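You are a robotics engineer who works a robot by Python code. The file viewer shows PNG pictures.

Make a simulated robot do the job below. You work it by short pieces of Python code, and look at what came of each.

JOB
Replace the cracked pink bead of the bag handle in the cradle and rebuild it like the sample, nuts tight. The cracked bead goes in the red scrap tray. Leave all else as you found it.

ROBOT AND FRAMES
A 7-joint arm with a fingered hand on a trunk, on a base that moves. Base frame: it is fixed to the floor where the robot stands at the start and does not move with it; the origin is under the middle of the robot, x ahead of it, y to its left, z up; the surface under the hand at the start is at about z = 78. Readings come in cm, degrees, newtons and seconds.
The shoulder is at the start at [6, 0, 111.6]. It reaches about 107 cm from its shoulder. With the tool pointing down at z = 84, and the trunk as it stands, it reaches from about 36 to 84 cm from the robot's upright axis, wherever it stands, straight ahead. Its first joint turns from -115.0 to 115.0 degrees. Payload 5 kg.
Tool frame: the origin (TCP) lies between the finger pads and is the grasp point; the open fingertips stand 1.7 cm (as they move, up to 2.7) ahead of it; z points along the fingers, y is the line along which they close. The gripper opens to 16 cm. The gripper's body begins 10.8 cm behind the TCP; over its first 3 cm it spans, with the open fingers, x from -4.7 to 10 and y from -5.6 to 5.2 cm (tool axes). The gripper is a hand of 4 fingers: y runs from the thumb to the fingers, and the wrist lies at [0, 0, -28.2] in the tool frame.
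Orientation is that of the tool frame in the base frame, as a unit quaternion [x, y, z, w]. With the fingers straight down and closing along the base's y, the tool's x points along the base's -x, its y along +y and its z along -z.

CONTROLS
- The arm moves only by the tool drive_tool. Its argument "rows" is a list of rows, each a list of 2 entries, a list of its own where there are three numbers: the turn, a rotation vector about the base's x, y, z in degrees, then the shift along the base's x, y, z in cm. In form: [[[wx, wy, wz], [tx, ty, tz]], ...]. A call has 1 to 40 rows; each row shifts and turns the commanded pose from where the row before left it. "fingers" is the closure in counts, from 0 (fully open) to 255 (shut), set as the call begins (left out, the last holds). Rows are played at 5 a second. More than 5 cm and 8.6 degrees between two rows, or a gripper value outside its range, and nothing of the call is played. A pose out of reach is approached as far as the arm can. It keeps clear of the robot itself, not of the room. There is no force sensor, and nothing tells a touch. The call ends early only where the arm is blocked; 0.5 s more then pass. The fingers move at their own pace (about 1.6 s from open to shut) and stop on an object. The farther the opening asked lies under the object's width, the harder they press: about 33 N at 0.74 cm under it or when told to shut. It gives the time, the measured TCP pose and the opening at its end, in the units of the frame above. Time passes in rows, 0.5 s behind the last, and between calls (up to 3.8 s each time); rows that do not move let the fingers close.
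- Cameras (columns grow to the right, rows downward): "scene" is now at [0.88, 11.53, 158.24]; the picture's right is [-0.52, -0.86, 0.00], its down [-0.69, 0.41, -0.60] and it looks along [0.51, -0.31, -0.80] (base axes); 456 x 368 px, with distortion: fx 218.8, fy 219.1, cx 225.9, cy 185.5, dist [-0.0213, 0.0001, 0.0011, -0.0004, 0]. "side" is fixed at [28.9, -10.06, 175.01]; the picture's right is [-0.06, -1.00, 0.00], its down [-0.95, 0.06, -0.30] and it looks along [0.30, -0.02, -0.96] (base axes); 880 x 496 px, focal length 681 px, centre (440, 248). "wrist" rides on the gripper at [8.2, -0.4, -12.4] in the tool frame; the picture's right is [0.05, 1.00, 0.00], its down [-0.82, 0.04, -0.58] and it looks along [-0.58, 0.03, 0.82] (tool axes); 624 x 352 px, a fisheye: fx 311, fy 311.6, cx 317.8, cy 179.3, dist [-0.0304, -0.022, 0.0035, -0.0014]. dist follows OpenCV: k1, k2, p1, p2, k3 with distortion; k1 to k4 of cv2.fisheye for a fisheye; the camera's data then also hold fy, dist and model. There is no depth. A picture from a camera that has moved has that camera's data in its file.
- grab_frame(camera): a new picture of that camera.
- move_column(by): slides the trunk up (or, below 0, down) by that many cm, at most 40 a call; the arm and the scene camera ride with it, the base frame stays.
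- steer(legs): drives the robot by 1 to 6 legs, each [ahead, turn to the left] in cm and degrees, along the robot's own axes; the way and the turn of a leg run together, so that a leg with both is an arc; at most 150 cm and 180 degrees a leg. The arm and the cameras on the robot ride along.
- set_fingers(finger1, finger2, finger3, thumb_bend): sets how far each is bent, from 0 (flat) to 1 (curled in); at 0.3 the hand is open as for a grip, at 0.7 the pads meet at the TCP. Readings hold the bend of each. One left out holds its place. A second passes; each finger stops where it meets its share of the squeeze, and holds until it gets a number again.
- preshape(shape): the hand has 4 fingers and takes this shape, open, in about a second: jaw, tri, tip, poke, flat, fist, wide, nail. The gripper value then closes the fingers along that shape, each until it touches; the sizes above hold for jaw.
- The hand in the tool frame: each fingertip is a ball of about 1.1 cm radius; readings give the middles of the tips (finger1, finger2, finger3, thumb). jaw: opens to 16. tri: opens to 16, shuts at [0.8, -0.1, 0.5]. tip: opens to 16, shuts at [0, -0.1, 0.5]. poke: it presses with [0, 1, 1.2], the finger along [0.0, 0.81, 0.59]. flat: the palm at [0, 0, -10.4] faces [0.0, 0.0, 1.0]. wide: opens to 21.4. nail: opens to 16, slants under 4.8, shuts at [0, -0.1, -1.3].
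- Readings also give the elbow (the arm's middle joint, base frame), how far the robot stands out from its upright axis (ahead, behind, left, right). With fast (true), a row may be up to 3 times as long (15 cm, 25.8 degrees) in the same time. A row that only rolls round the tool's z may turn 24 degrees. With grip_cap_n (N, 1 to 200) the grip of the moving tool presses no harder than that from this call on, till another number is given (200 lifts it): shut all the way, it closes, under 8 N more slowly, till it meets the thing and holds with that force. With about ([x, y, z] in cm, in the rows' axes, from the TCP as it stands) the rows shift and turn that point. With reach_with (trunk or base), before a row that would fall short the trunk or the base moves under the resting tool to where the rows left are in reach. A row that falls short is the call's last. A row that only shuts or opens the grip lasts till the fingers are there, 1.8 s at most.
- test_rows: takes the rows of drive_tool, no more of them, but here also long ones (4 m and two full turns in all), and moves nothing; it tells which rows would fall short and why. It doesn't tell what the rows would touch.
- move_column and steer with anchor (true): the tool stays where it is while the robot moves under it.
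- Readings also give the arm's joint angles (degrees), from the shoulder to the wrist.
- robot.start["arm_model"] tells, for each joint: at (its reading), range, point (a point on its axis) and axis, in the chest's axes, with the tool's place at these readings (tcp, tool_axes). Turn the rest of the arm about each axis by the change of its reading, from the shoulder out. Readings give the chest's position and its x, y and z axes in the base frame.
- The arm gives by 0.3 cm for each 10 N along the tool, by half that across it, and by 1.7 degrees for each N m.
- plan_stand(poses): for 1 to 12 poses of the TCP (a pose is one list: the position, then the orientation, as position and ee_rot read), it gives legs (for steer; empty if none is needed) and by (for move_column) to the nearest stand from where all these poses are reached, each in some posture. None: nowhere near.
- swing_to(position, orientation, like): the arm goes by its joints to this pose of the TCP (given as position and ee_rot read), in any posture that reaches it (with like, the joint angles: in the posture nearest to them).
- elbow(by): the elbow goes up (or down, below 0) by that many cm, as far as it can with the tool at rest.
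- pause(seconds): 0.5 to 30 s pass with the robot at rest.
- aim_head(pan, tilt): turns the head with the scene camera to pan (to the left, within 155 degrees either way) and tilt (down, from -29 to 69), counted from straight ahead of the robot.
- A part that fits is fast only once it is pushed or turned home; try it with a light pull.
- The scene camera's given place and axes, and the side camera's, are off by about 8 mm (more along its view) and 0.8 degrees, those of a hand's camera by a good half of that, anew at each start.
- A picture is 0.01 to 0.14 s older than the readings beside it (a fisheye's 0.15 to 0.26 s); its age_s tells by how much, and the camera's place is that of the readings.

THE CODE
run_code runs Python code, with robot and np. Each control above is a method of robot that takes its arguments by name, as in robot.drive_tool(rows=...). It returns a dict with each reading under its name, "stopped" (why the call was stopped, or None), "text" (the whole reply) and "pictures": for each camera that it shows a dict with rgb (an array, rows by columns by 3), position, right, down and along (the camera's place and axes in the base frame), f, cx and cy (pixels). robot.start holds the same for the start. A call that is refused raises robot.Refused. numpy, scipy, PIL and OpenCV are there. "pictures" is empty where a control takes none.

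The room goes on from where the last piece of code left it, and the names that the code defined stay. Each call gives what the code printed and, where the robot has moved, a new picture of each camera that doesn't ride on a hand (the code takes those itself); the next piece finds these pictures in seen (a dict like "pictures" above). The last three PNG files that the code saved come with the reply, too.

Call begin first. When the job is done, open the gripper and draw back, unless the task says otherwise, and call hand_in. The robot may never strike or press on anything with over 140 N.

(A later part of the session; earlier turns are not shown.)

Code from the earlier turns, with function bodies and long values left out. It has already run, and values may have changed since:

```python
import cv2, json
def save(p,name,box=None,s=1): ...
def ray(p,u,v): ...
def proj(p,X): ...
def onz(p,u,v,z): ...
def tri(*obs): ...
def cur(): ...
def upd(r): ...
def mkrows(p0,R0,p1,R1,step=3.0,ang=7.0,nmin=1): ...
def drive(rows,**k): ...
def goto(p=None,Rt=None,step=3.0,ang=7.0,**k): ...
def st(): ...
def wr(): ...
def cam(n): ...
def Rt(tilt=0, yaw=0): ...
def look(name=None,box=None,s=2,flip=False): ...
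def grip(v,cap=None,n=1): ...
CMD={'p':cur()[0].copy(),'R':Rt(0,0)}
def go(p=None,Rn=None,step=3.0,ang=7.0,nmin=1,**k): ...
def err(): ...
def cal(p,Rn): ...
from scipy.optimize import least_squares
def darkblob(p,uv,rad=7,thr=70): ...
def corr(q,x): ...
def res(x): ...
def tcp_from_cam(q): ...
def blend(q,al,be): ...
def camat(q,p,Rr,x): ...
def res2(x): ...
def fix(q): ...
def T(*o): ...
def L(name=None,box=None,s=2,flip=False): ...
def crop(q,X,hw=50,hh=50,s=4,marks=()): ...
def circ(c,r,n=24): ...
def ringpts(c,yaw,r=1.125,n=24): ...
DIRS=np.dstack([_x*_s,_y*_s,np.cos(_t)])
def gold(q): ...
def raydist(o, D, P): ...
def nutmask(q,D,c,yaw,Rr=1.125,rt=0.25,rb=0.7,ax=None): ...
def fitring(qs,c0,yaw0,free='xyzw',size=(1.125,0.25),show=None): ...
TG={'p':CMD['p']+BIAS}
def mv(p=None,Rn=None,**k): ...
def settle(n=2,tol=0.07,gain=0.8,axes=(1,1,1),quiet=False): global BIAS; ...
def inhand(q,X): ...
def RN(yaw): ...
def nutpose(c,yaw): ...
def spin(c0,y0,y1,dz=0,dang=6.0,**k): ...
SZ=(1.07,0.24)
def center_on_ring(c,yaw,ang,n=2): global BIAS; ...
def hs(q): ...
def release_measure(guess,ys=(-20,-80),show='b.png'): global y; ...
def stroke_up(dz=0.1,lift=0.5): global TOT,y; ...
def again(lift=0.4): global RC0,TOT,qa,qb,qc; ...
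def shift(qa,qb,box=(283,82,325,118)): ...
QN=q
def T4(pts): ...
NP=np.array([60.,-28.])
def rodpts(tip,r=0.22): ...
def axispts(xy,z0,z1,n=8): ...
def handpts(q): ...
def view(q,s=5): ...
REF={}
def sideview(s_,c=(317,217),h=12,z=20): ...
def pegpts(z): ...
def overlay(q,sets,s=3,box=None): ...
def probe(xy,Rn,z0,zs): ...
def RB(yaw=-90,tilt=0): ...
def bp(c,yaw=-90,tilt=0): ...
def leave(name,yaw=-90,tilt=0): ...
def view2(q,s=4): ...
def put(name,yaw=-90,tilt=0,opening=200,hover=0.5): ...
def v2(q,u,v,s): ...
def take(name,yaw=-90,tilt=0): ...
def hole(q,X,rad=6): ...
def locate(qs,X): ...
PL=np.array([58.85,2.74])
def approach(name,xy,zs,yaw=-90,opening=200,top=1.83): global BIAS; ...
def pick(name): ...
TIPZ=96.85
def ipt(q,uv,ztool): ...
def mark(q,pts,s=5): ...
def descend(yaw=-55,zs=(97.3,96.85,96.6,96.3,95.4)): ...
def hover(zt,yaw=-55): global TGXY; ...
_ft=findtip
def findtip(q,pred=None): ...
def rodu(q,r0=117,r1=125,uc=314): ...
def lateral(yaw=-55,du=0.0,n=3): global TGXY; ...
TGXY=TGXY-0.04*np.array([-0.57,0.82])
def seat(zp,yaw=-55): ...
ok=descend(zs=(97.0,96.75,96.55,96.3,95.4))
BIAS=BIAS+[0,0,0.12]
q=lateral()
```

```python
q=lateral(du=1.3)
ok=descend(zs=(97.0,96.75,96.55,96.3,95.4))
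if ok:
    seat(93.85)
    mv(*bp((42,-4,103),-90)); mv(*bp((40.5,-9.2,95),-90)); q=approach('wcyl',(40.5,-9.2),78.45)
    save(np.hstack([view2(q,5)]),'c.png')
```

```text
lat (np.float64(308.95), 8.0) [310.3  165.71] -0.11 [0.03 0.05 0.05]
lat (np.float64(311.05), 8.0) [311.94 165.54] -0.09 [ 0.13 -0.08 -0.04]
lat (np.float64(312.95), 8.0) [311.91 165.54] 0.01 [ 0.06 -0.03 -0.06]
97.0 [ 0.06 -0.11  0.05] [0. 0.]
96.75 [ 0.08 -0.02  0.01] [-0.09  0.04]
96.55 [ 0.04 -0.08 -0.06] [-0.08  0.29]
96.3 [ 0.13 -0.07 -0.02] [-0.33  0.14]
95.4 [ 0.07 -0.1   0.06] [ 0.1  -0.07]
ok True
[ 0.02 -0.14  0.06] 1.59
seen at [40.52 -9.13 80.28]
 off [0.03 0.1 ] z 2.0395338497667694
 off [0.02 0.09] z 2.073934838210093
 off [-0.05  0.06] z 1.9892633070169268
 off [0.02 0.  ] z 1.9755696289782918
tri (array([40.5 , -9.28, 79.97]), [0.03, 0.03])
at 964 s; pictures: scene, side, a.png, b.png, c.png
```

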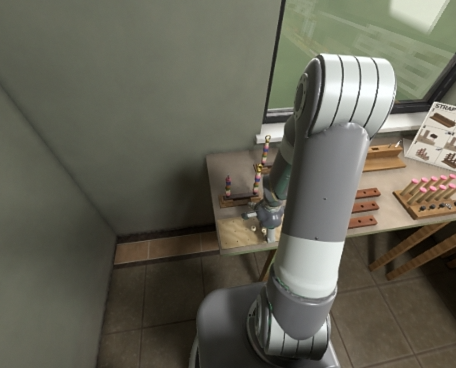

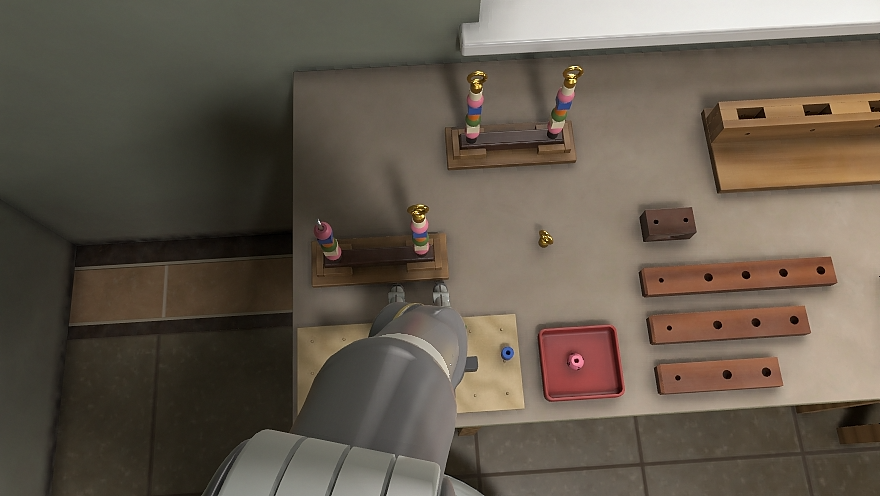

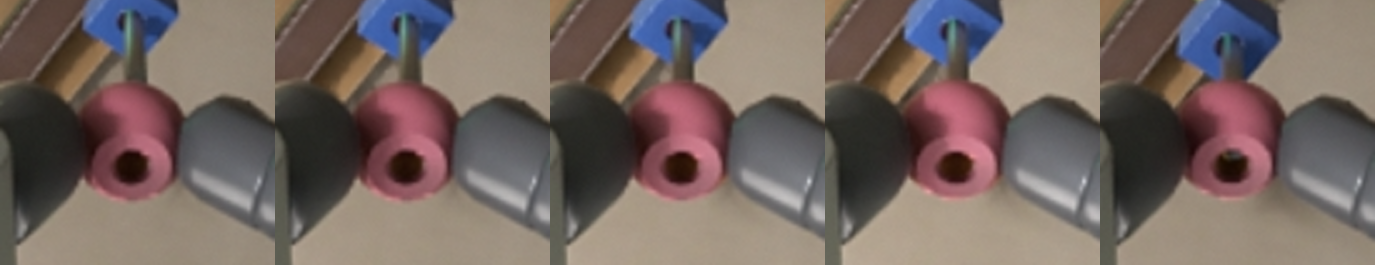

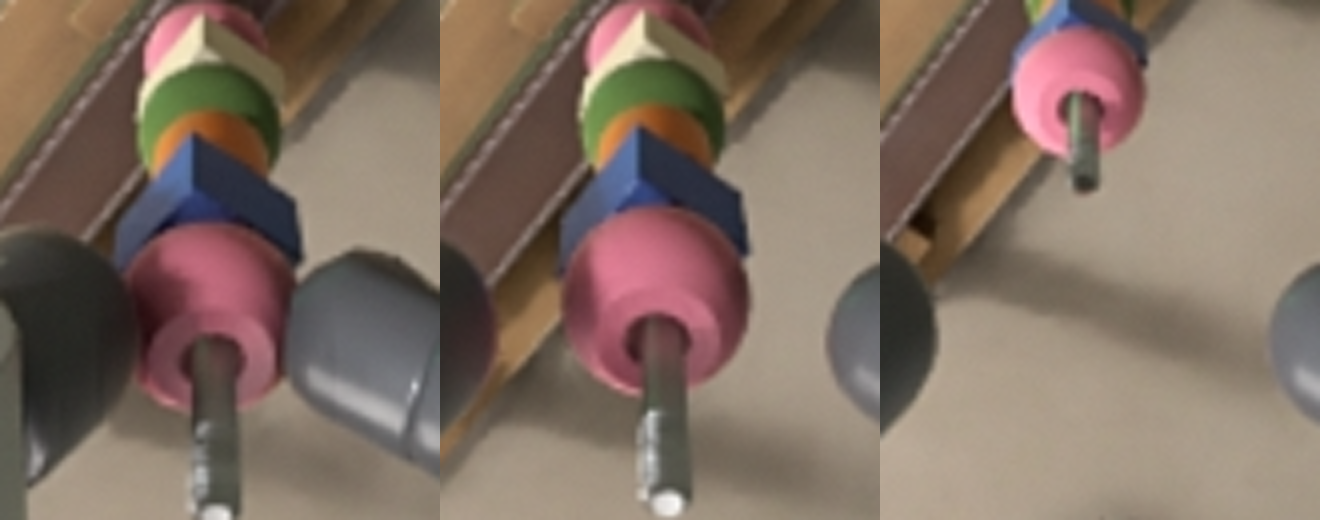

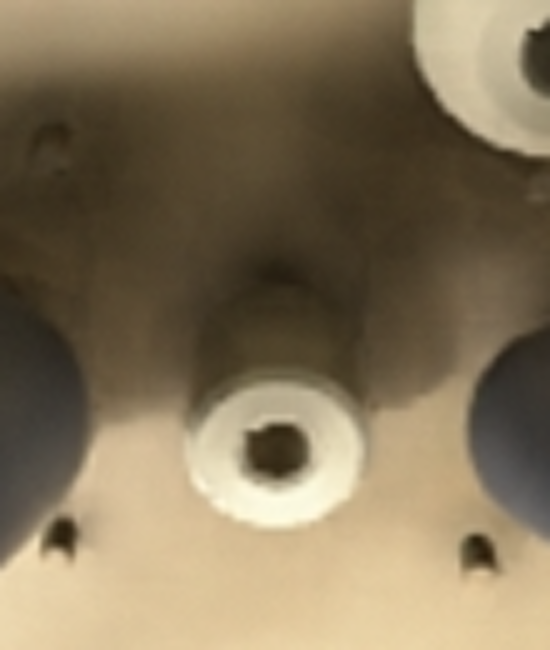

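```python
pick('wcyl')
mv(TG['p']+[0,0,4],step=1.5); mv(*bp((40.5,-9,104),-90)); hover(0.2)
mv(*bp((*TGXY,97.2+1.52),-55),step=0.8); q=L(); print(rodu(q),hole(q,q['p']+[0,0,-0.2],8)); save(mark(q,[(rodu(q)[0],121)],5),'a.png')
```

```text
1.26 [[2.94, 9.9, 0.28], [-0.01, 1.33, 0.68], [-2.97, 10.27, 0.18], [-0.01, -2.16, 0.41]] [-0.13  0.24  0.04]
1.25
[314.77 164.77] [309.37 167.27] [309.66 167.18] err [-0.02  0.04 -0.03] [-0.17  0.16  0.  ] bias [0.63 0.03 0.11]
[314.94 119.44] [309.28 168.57] tip [58.85  2.81 96.85] off [0.18 0.27 0.  ]
[312.31 121.69] [309.25 168.56] tip [58.77  2.68 96.85] off [0.01 0.13 0.  ]
[310.94 122.94] [309.32 168.56] tip [58.87  2.81 96.85] off [-0.06  0.05  0.  ]
(np.float64(309.65), 9.4) [309.22 168.57]
at 980 s; pictures: scene, side, c.png, b.png, a.png
```

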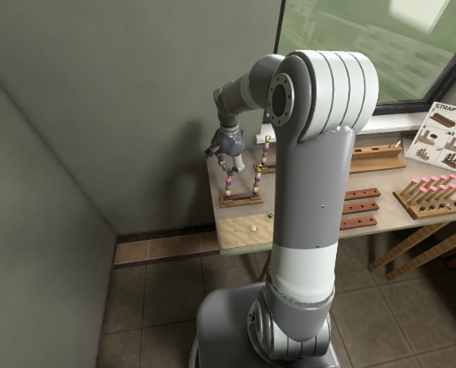

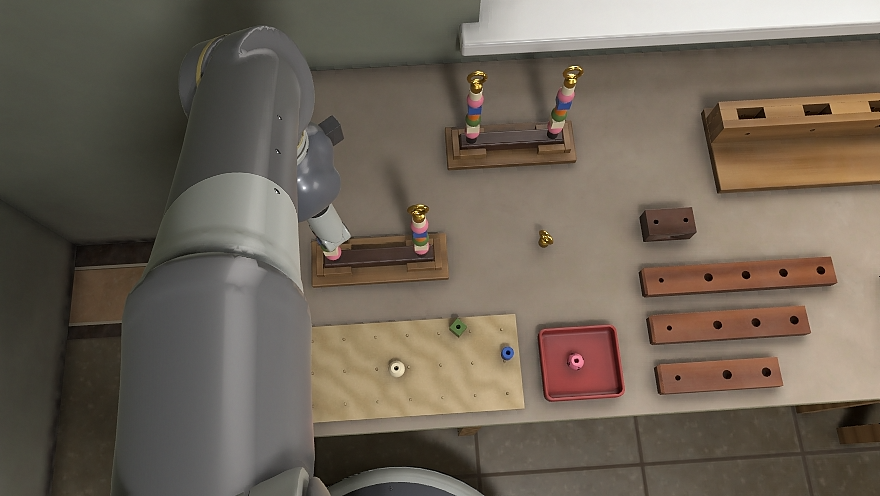

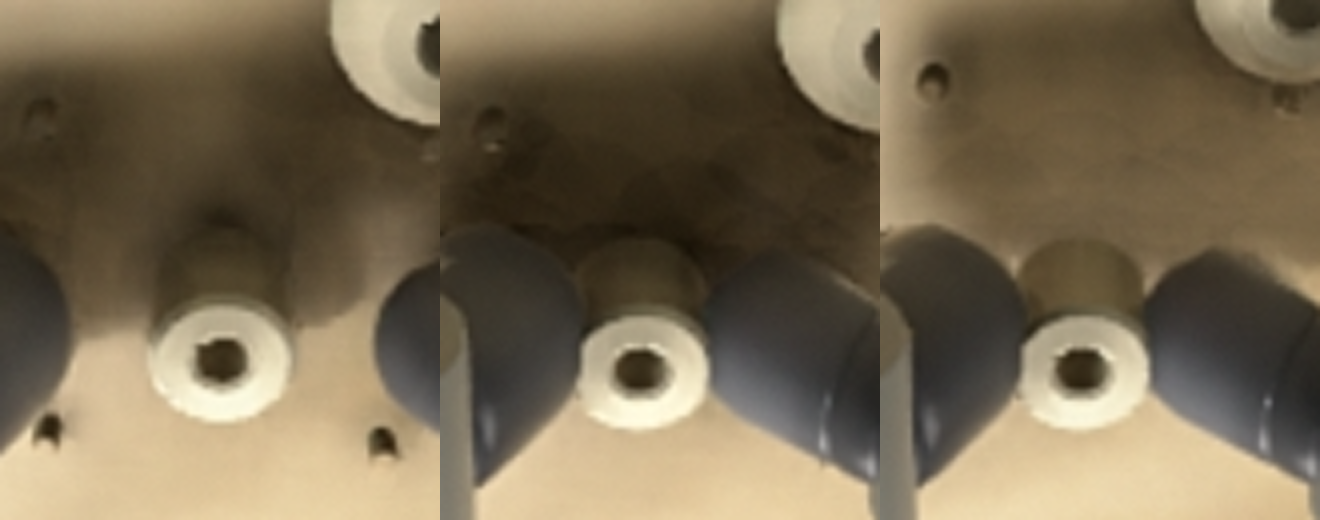

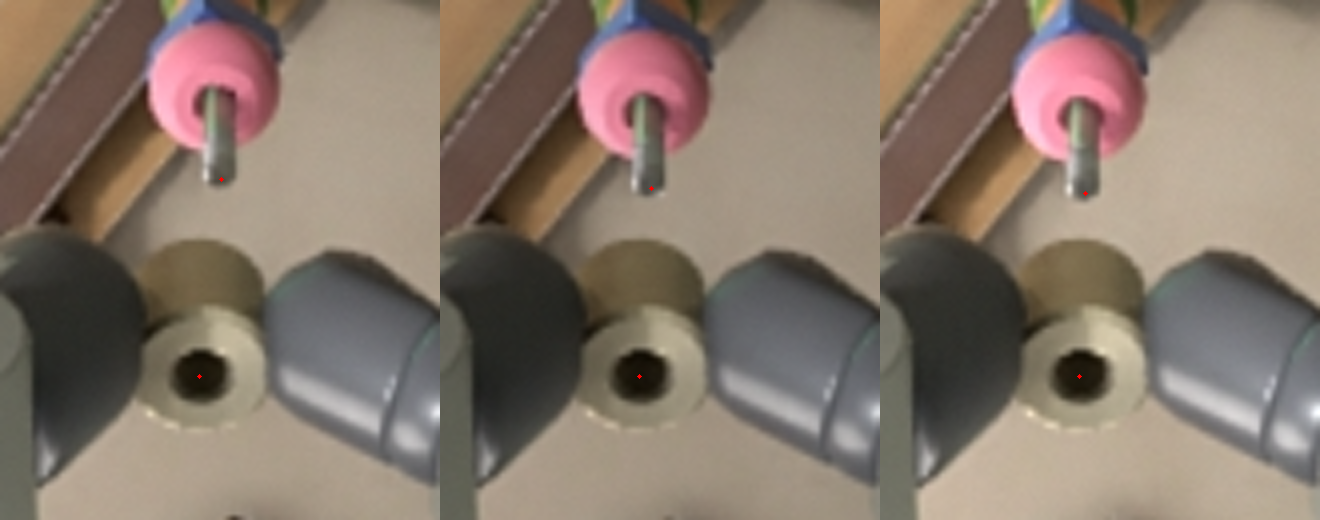

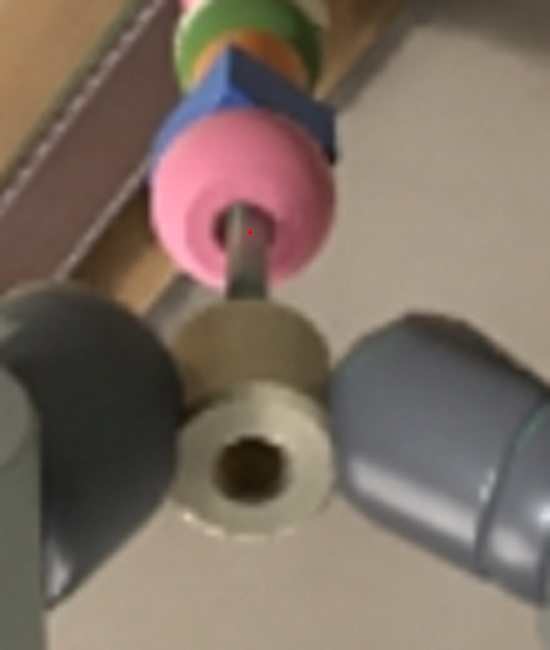

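```python
ok=descend(zs=(97.0,96.75,96.55,96.3,95.4))
if ok:
    seat(95.55)
    mv(*bp((58.85,7,102),-90,30)); mv((58.85,4.5,90.5),Rt(30,-90)); q=L(); save(q,'c.png',None,2); QSTACK=q
    mv(*bp((58.85,7,102),-90,30))
```

```text
97.0 [-0.13  0.05  0.04] [0. 0.]
96.75 [-0.04  0.11 -0.02] [-0.1  -0.01]
96.55 [-0.05  0.04  0.06] [-0.22 -0.  ]
96.3 [-0.11 -0.01  0.02] [-0.28  0.02]
95.4 [-0.04  0.04  0.1 ] [-0.22 -0.01]
ok True
[-0.16  0.08 -0.02] 1.32
at 997 s; pictures: scene, side, a.png, b.png, c.png
```

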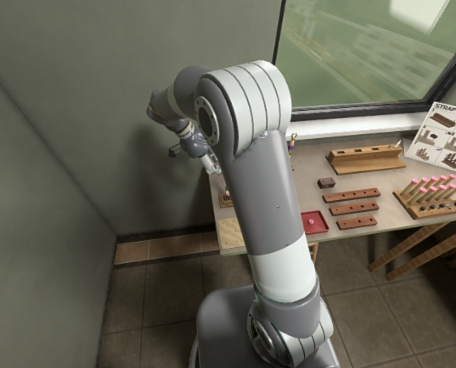

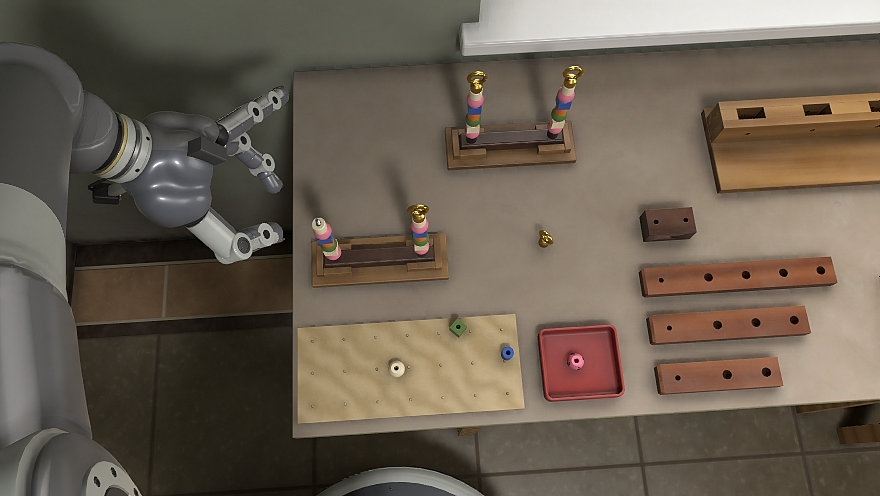

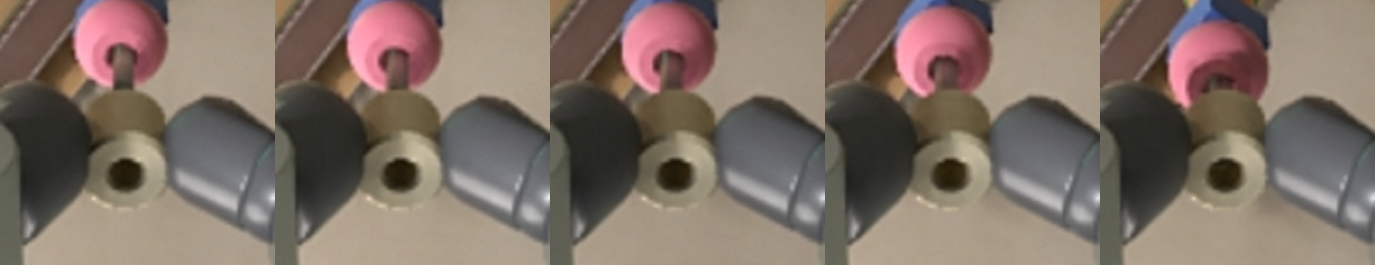

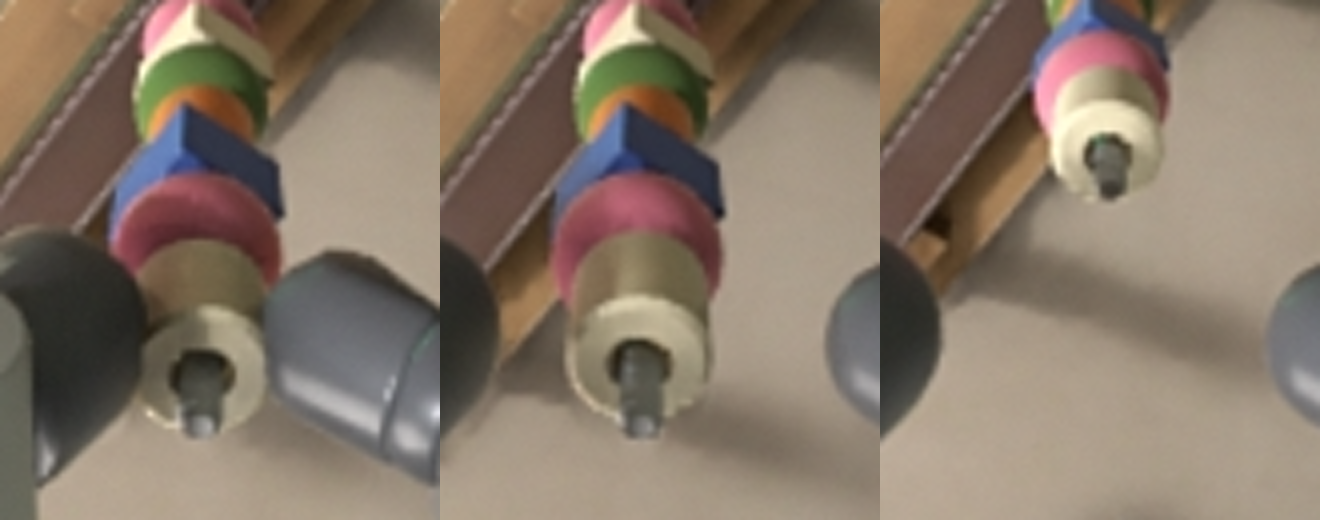

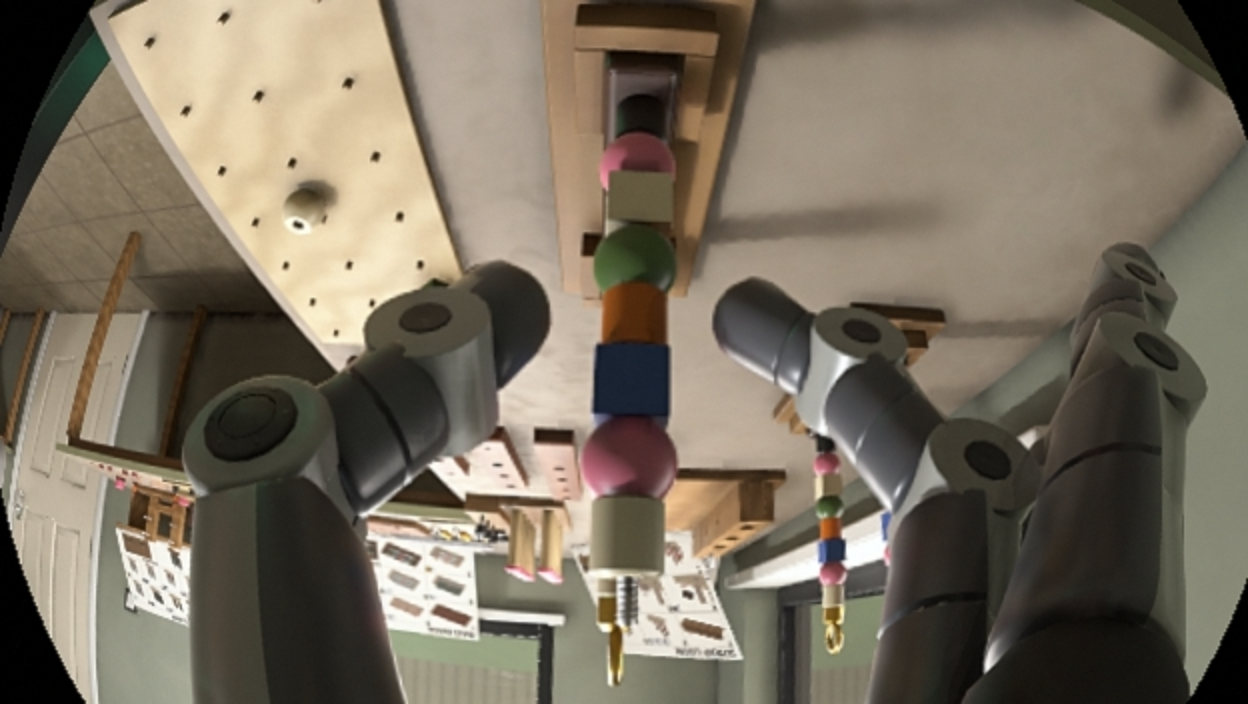

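```python
PHI=-11.0; grip(190,None,1)
mv(*bp((58.85,2,106),-45)); mv(*nutpose((60,-10,107),20)); mv(*nutpose((*NP,107),39.4)); st()
mv(*nutpose((*NP,86),39.4)); q=settle(n=1); st()
f=fitring([q],np.array([*NP,80.55]),129.4,'xyw',size=SZ); print(f)
NC=f[:3].copy(); NC[2]=80.55
mv(*nutpose(NC,39.4),step=1.5); q=settle(n=1); q=center_on_ring(NC,39.4,129.4,n=3); QN0=q; hs(q)
FN0=fitring([q],NC,129.4,'xyw',size=SZ,show='b.png'); print(FN0)
save(q,'a.png',None,2)
```

```text
t 1005.0 pos [60.09, -28.12, 107.62] rot [-0.334, 0.938, 0.091, -0.03] w 4.02 J [63.1, 56.3, 73.9, 65.4, -86.4, 121.7, -172.7] elb [24.39, -27.52, 132.11]
err [-0.03  0.03  0.01] [ 0.27 -0.23  0.  ] bias [0.64 0.09 0.09]
t 1008.9 pos [60.01, -28.02, 86.52] rot [-0.336, 0.937, 0.092, -0.03] w 4.02 J [66.2, 73.3, 72.1, 77.2, -90.5, 100.0, -155.8] elb [24.39, -32.56, 121.48]
[ 60.04 -28.01  80.55 129.9    1.07   0.24]
err [ 0.11  0.01 -0.01] [ 0.23 -0.21 -0.03] bias [ 0.56 -0.03  0.22]
ring in hand [-0.05  0.02  0.45] bias [0.62 0.07 0.21]
4.02 [0.05, 3.08, 0.58] [-0.05, -3.35, 0.42] [ 0.03 -0.12 -0.05] [-0.05 -0.34 -0.01] -153.6
[ 60.13 -28.12  80.55 129.46   1.07   0.24]
at 1014 s; pictures: scene, side, b.png, a.png
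```

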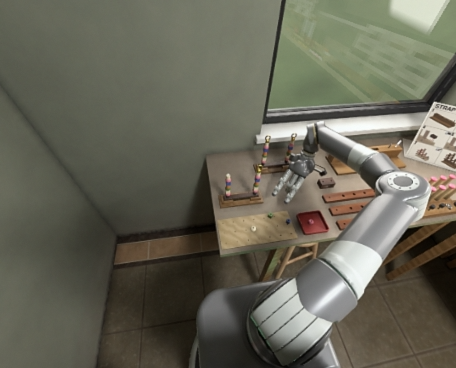

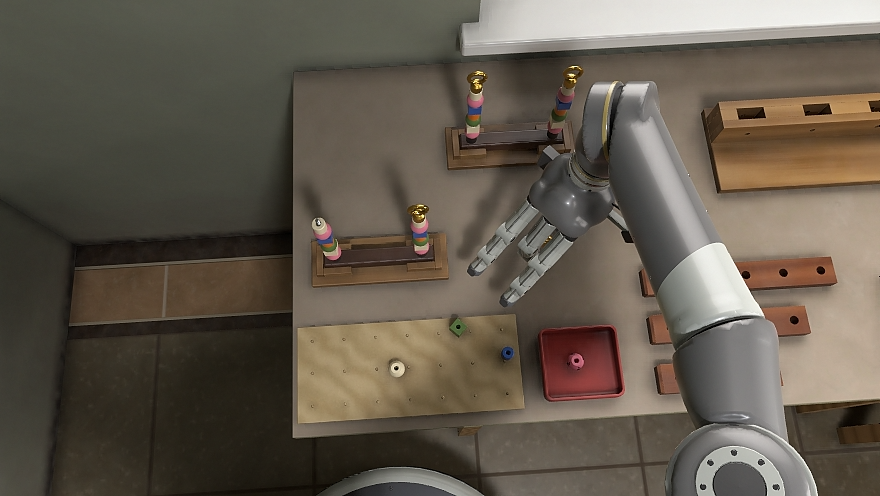

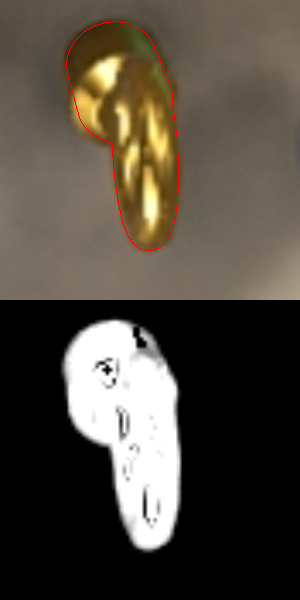

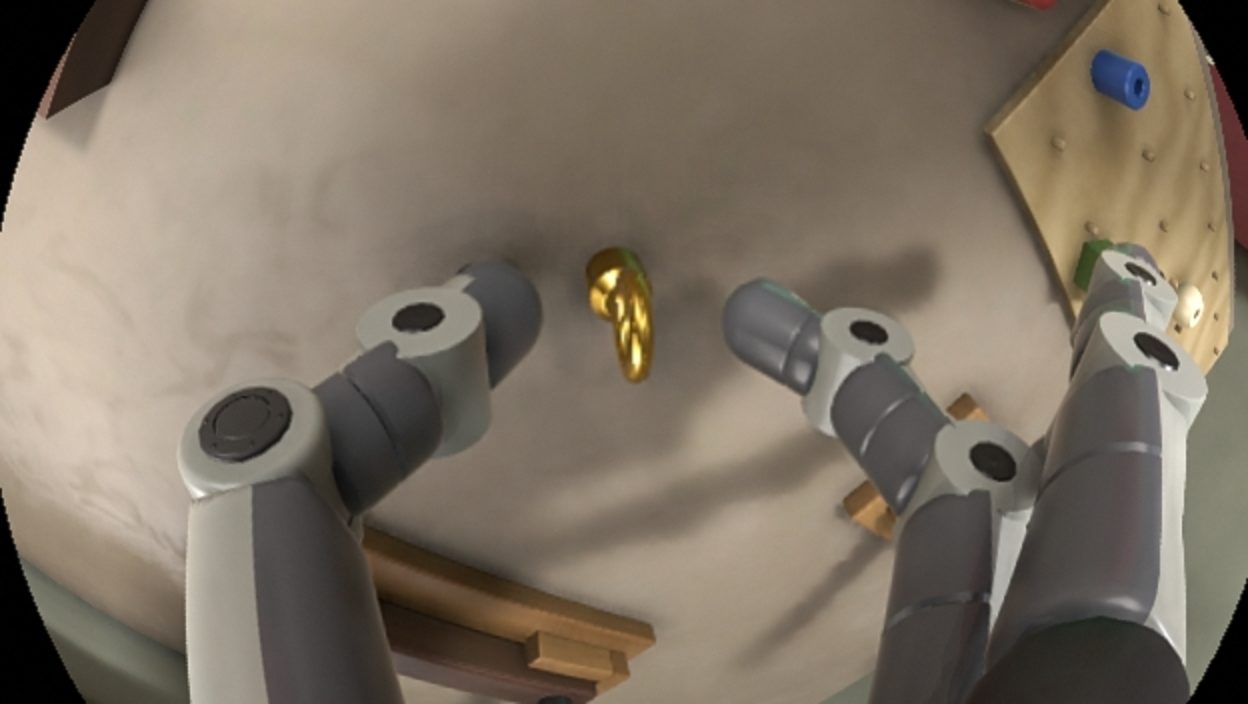

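```python
grip(236,7,3); grip(255,7,6); q1=L(); hs(q1); grip(255,33,3); q2=L(); hs(q2)
mv(TG['p']+[0,0,2],step=0.4); q3=L(); hs(q3)
def nv(q,s=6): return cv2.resize(q['rgb'][110:200,285:345],None,fx=s,fy=s,interpolation=cv2.INTER_CUBIC)
save(np.hstack([nv(x) for x in (QN0,q1,q2,q3)]),'a.png')
```

```text
0.01 [0.0, 0.76, 0.63] [0.09, -1.11, 0.31] [ 0.03 -0.13 -0.03] [-0.04 -0.34 -0.01] -153.6
0.01 [0.02, 0.59, 0.63] [-0.06, -1.07, 0.28] [ 0.03 -0.13 -0.04] [-0.04 -0.33 -0.01] -153.6
0.01 [0.02, 0.59, 0.63] [-0.06, -1.07, 0.28] [ 0.11 -0.03 -0.06] [-0.11 -0.27  0.05] -154.6
at 1022 s; pictures: scene, side, a.png
```

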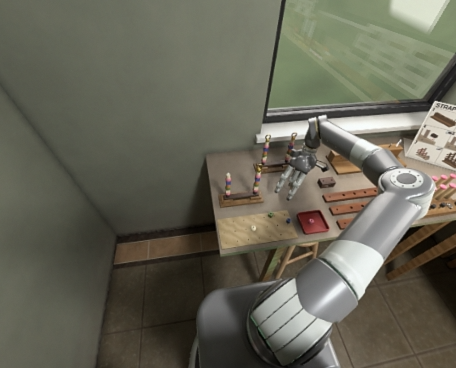

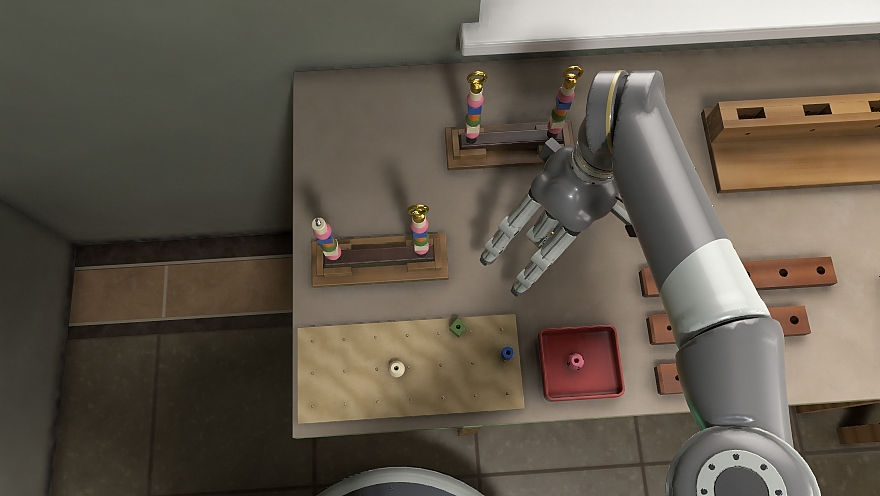

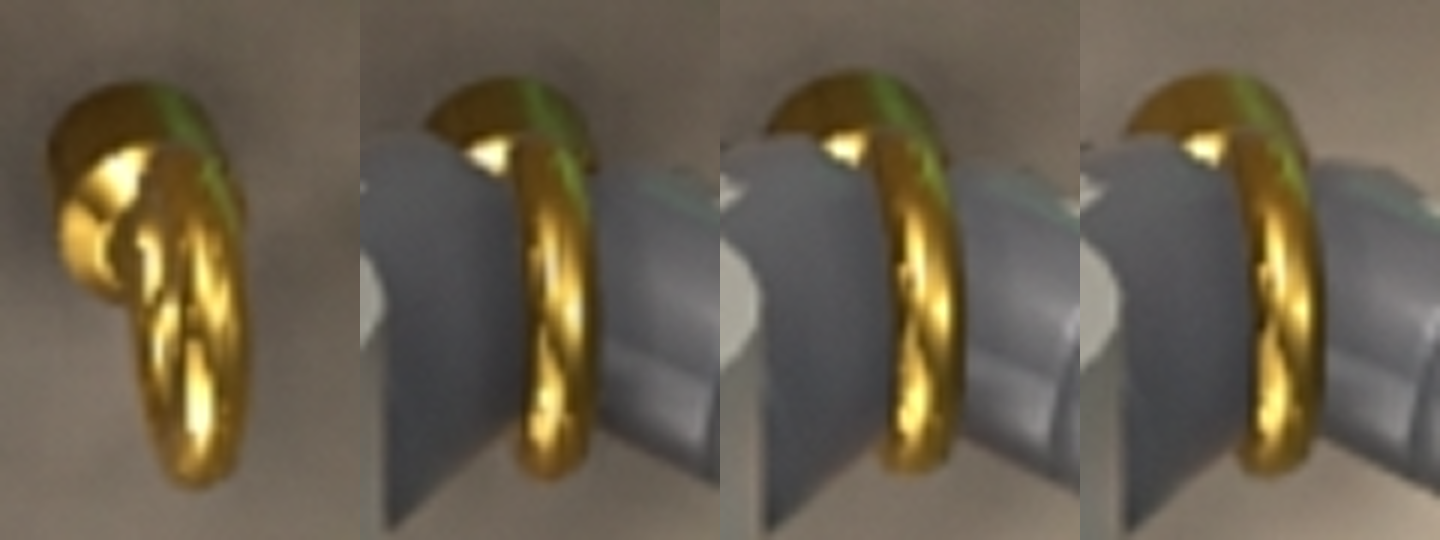

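```python
def nutbottom(q,Rv):
    # fit the near arc of the nut's lower rim; returns its centre in the tool frame
    sl=(slice(114,131),slice(288,330)); D=DIRS[sl].reshape(-1,3)@np.array([q['right'],q['down'],q['along']]); m=gold(q)[sl].ravel()
    c0=q['p']+q['R'].apply([0.03,0.02,0.45])
    def f(x): return 1/(1+np.exp(np.clip(nutmask(q,D,c0+[x[0],x[1],0],0,0.01,0.01,0.72)/0.025,-30,30)))-m
    x=least_squares(f,[0,0],x_scale=0.1,diff_step=None).x
    return inhand(q,c0+[x[0],x[1],-2.55])
print(nutbottom(QN0,0),nutbottom(q3,0),inhand(QN0,FN0[:3]-[0,0,2.55]))
NB=nutbottom(q3,0)+inhand(QN0,FN0[:3]-[0,0,2.55])-nutbottom(QN0,0); print('NB',NB)
mv(*nutpose((*NP,90),39.4)); mv(*nutpose((*NP,107),10)); mv(*nutpose((*PL,107),0)); r=upd(robot.elbow(by=15)); st()
def nbpose(c,yaw): 
    Rn=RN(yaw); return np.array(c,float)-Rn.apply(NB),Rn
mv(*nbpose((*PL,102),45)); mv(*nbpose((*PL,99.8),45),step=1); q=settle(n=1); st()
t=_ft(q); print(t,onz(q,*t,TIPZ),q['p']+q['R'].apply(NB))
save(np.hstack([mark(q,[t,proj(q,q['p']+q['R'].apply(NB)-[0,0,2.95])],6),view2(QN,6)]),'a.png')
```

```text
[-0.05 -0.49  2.95] [ 0.05 -0.5   2.95] [-0.04 -0.47  2.95]
NB [ 0.06 -0.48  2.95]
t 1029.9 pos [58.71, 2.58, 107.29] rot [0.003, 0.995, 0.098, 0.003] w 0.01 J [29.3, 19.7, 32.3, 96.6, -21.1, 77.9, -110.8] elb [21.39, -6.21, 146.76]
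err [-0.07  0.1  -0.03] [ 0.34 -0.16 -0.36] bias [ 0.64 -0.06  0.12]
t 1034.5 pos [58.88, 2.77, 102.78] rot [-0.378, 0.921, 0.091, -0.034] w 0.01 J [29.3, 29.4, 38.0, 92.6, -33.4, 83.8, -149.3] elb [26.36, -8.48, 144.12]
[301.44 111.56] [58.64  2.99 96.85] [58.79  2.86 99.77]
at 1034 s; pictures: scene, side, a.png
```

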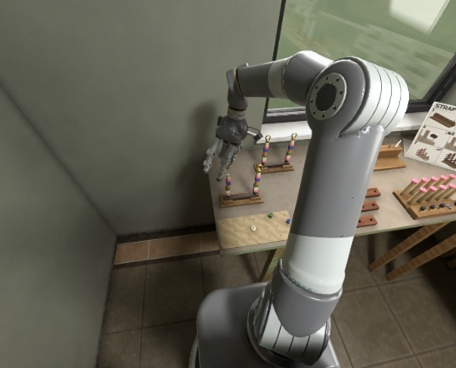

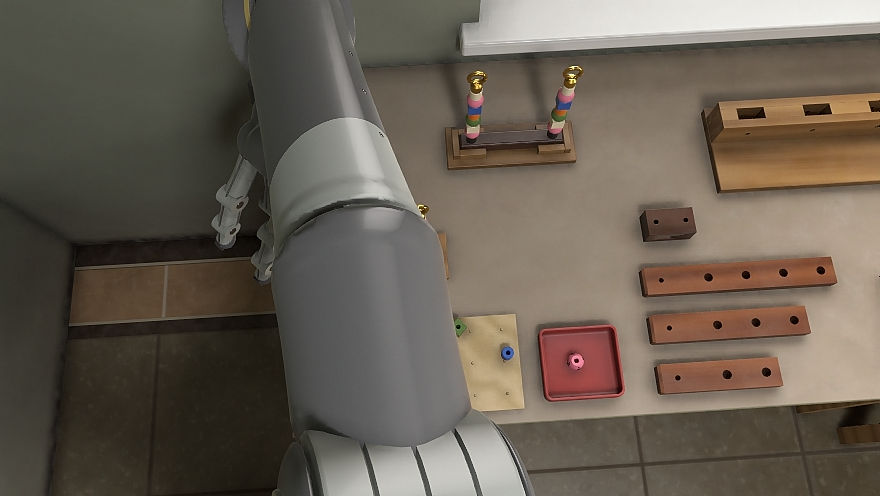

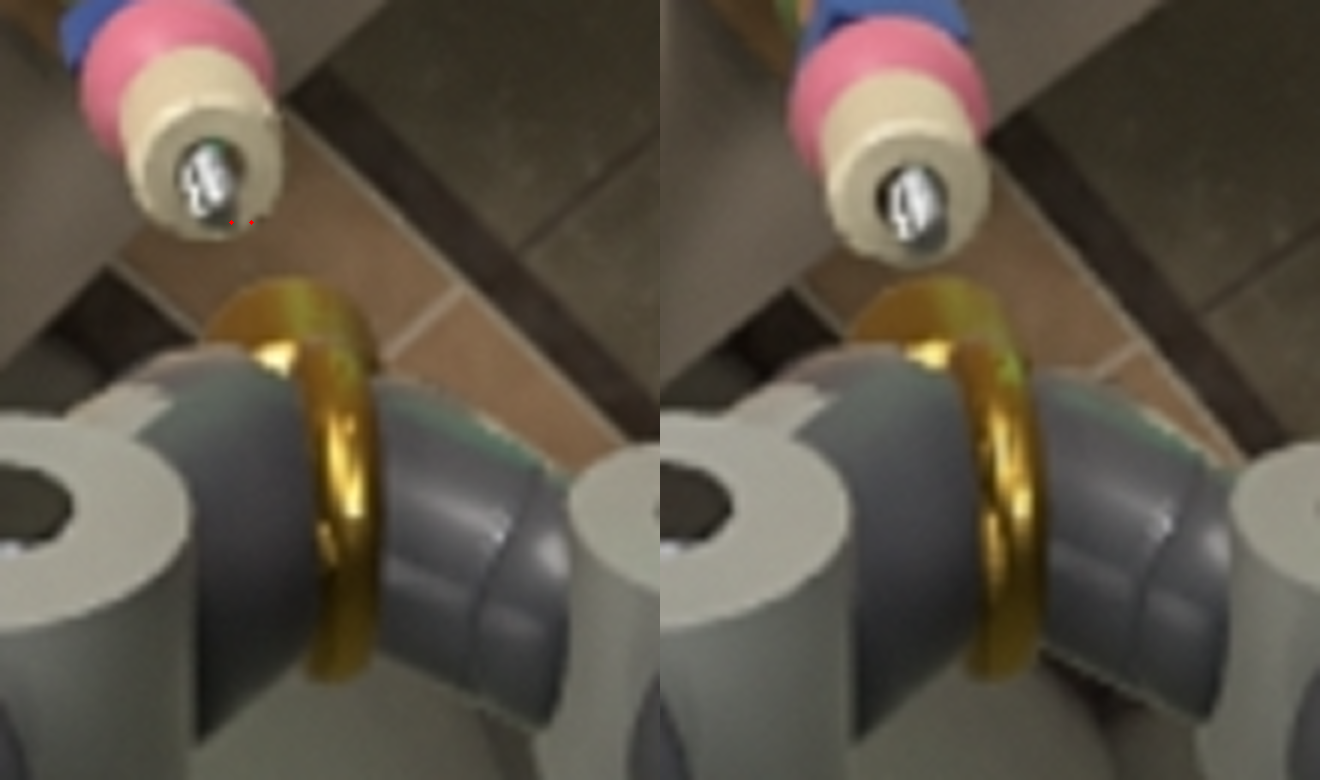

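```python
def nutov(q,s=12):
    nb=nutbottom(q,0)+np.array([0.01,0.02,0]); B=q['p']+q['R'].apply(nb); Tp=np.array([B[0],B[1],TIPZ]); print('nb',nb,'axis',B)
    return crop(q,Tp,22,24,s,[circ(Tp,0.19,12),circ(Tp-[0,0,1.15],0.25,12),circ(B,0.72,24)])
BIAS=BIAS+np.array([-0.07,0.08,0]); mv(); q=L()
mv(*nbpose((*PL,98.9),45),step=0.5); q2=L()
save(np.hstack([nutov(x,10) for x in (QN,q,q2)]),'a.png')
```

```text
nb [ 0.21 -0.51  2.95] axis [58.93  2.5  99.31]
nb [ 0.2  -0.4   2.96] axis [58.71  2.68 99.82]
nb [ 0.19 -0.41  2.96] axis [58.74  2.67 98.81]
at 1037 s; pictures: scene, side, a.png
```

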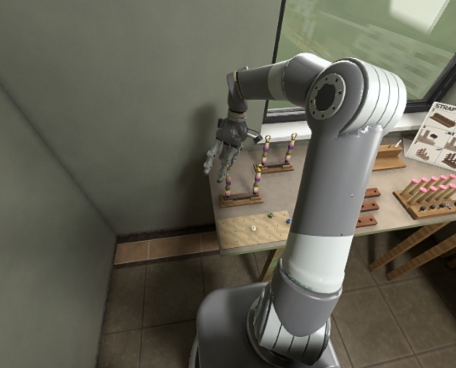

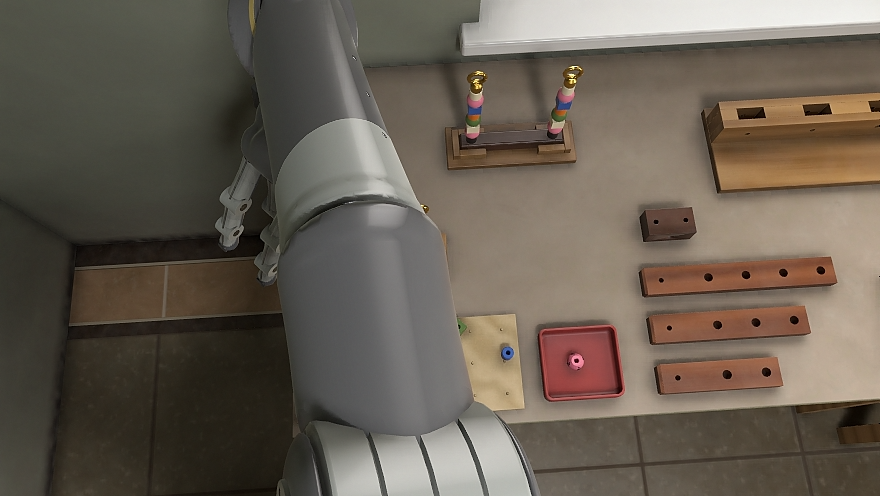

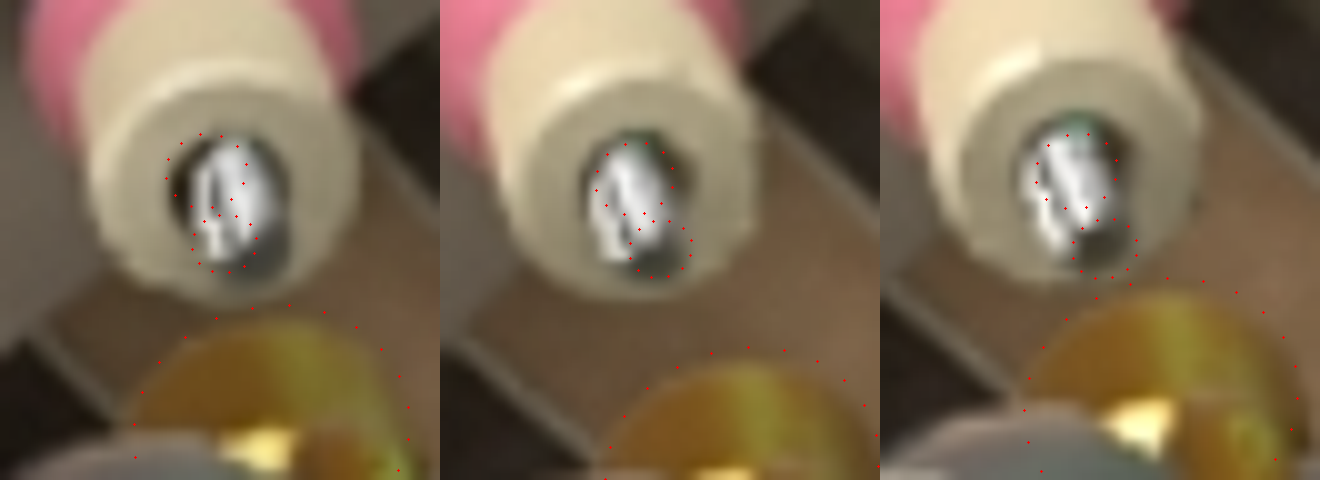

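```python
ims=[]; q0=None
for zb in (97.3,96.85,96.6,96.35,96.1):
    mv(*nbpose((*PL,zb),45),step=0.5 if zb>97 else 0.12); q=L(); e=q['p']-TG['p']
    if q0 is None: q0=q; e0=e
    print(zb,e,(CMD['R'].inv()*q['R']).as_rotvec(degrees=True),shift(q0,q,(298,124,320,134))); ims.append(view2(q,2.5)[:260])
    if e[2]-e0[2]>0.2: break
save(np.hstack(ims),'a.png')
```

```text
97.3 [-0.    0.08 -0.  ] [-0.03 -0.32  0.2 ] (np.float64(0.0), np.float64(0.0))
96.85 [0.04 0.01 0.01] [-0.05 -0.33  0.18] (np.float64(0.25), np.float64(0.0))
96.6 [-0.    0.03  0.01] [-0.06 -0.33  0.18] (np.float64(0.0), np.float64(-0.125))
96.35 [0.1  0.05 0.07] [-0.05 -0.38  0.16] (np.float64(0.0), np.float64(-0.125))
96.1 [ 0.11  0.09 -0.06] [ 0.08 -0.34  0.16] (np.float64(-0.125), np.float64(-0.125))
at 1044 s; pictures: scene, side, a.png
```

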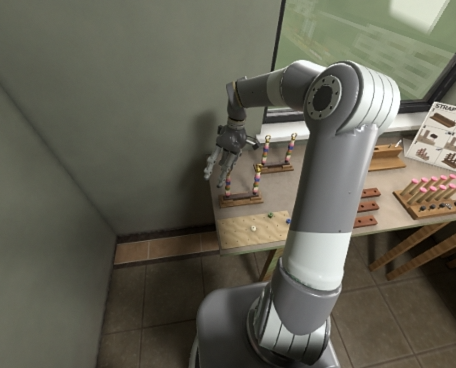

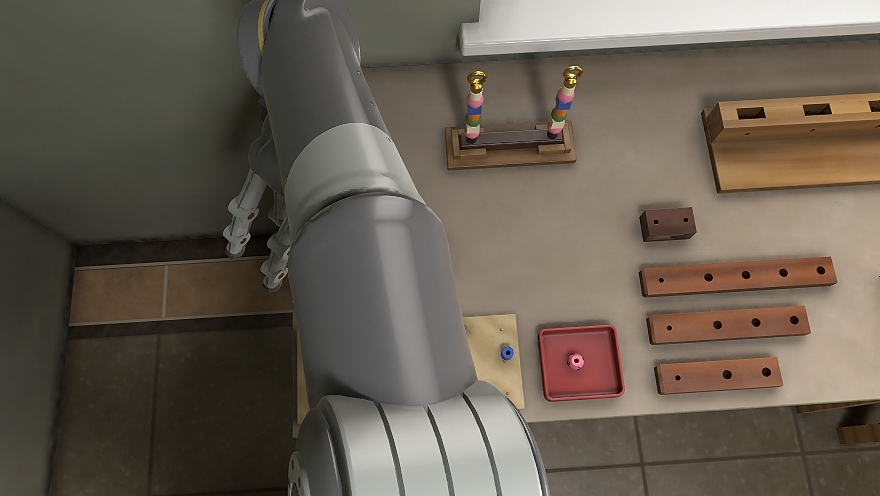

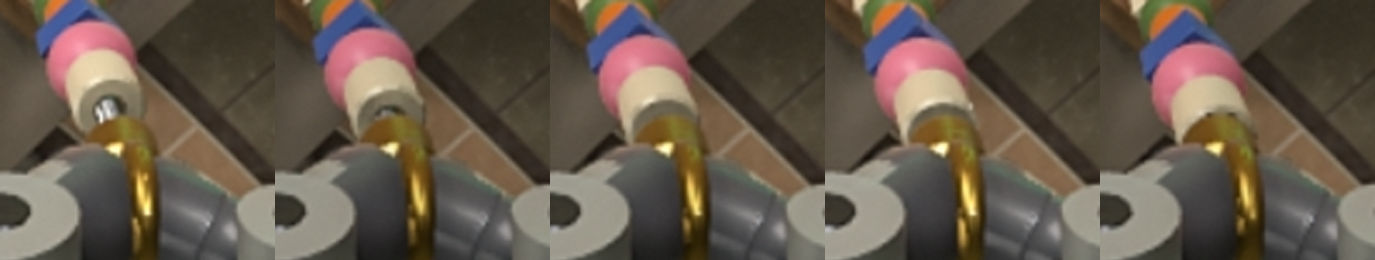

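```python
BIAS=BIAS+np.array([0.04,0.04,0])
for zb in (95.95,95.8,95.68):
    mv(*nbpose((*PL,zb),45),step=0.12); q=L(); e=q['p']-TG['p']; print(zb,e,(CMD['R'].inv()*q['R']).as_rotvec(degrees=True))
    if e[2]>0.15: break
qa=q; CN=NB+RN(0).inv().apply([0,0,2.55]); print(CN)
RC0=np.array([*PL,zb+2.55]); y=45
spin(RC0,y,-45,dz=-0.02,dang=4); y=-45; qb=L(); hs(qb)
spin(RC0-[0,0,0.02],y,-140,dz=-0.02,dang=5); y=-140; qc=L(); hs(qc); RC0[2]-=0.04
save(np.hstack([view2(x,4) for x in (qa,qb,qc)]),'a.png')
```

```text
95.95 [ 0.02 -0.06  0.1 ] [ 0.15 -0.42  0.22]
95.8 [ 0.02 -0.07  0.25] [ 0.16 -0.43  0.29]
[0.06 0.01 0.44]
0.01 [-0.01, 0.49, 0.55] [0.05, -0.81, 0.35] [-0.    0.01  0.16] [-0.06 -0.19 -0.15] -59.8
0.01 [-0.01, 0.49, 0.55] [0.05, -0.81, 0.35] [-0.04  0.04  0.14] [ 0.5  -0.08 -0.1 ] 49.7
at 1057 s; pictures: scene, side, a.png
```

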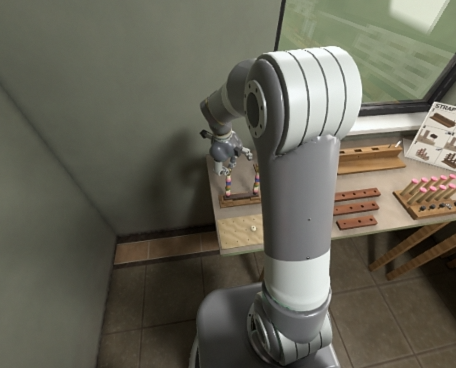

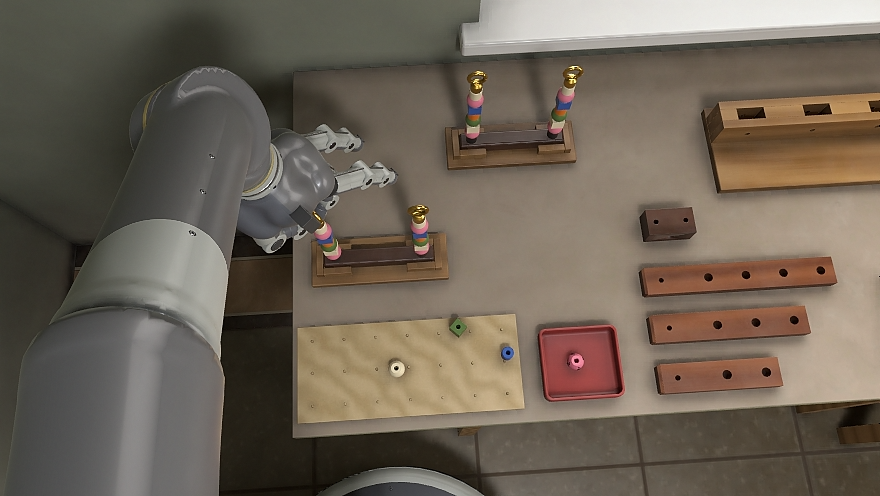

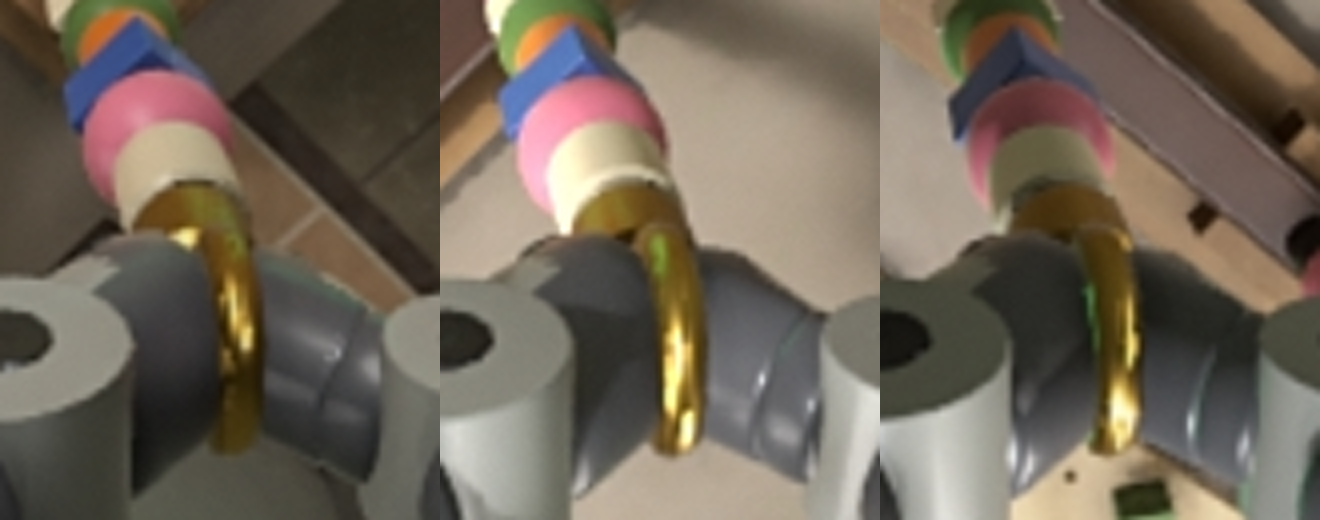

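```python
mv(TG['p']+[0,0,0.2],step=0.12); qb=L(); hs(qb)
mv(TG['p']+[0,0,0.45],step=0.12); qc=L(); hs(qc); print(shift(qb,qc,(278,85,320,118)))
mv(TG['p']-[0,0,0.55],step=0.12); qd=L(); hs(qd)
save(np.hstack([view2(x,4) for x in (qb,qc,qd)]),'a.png')
```

```text
0.01 [-0.01, 0.49, 0.55] [0.05, -0.81, 0.35] [-0.12  0.04  0.  ] [ 0.57 -0.08 -0.06] 49.6
0.01 [-0.01, 0.49, 0.55] [0.05, -0.81, 0.35] [ 0.02 -0.1  -0.12] [ 0.15 -0.14 -0.08] 49.9
(np.float64(-0.25), np.float64(-0.25))
0.01 [-0.01, 0.49, 0.55] [0.06, -1.04, 0.27] [-0.14  0.01  0.06] [ 0.08 -0.1  -0.04] 50.3
at 1062 s; pictures: scene, side, a.png
```

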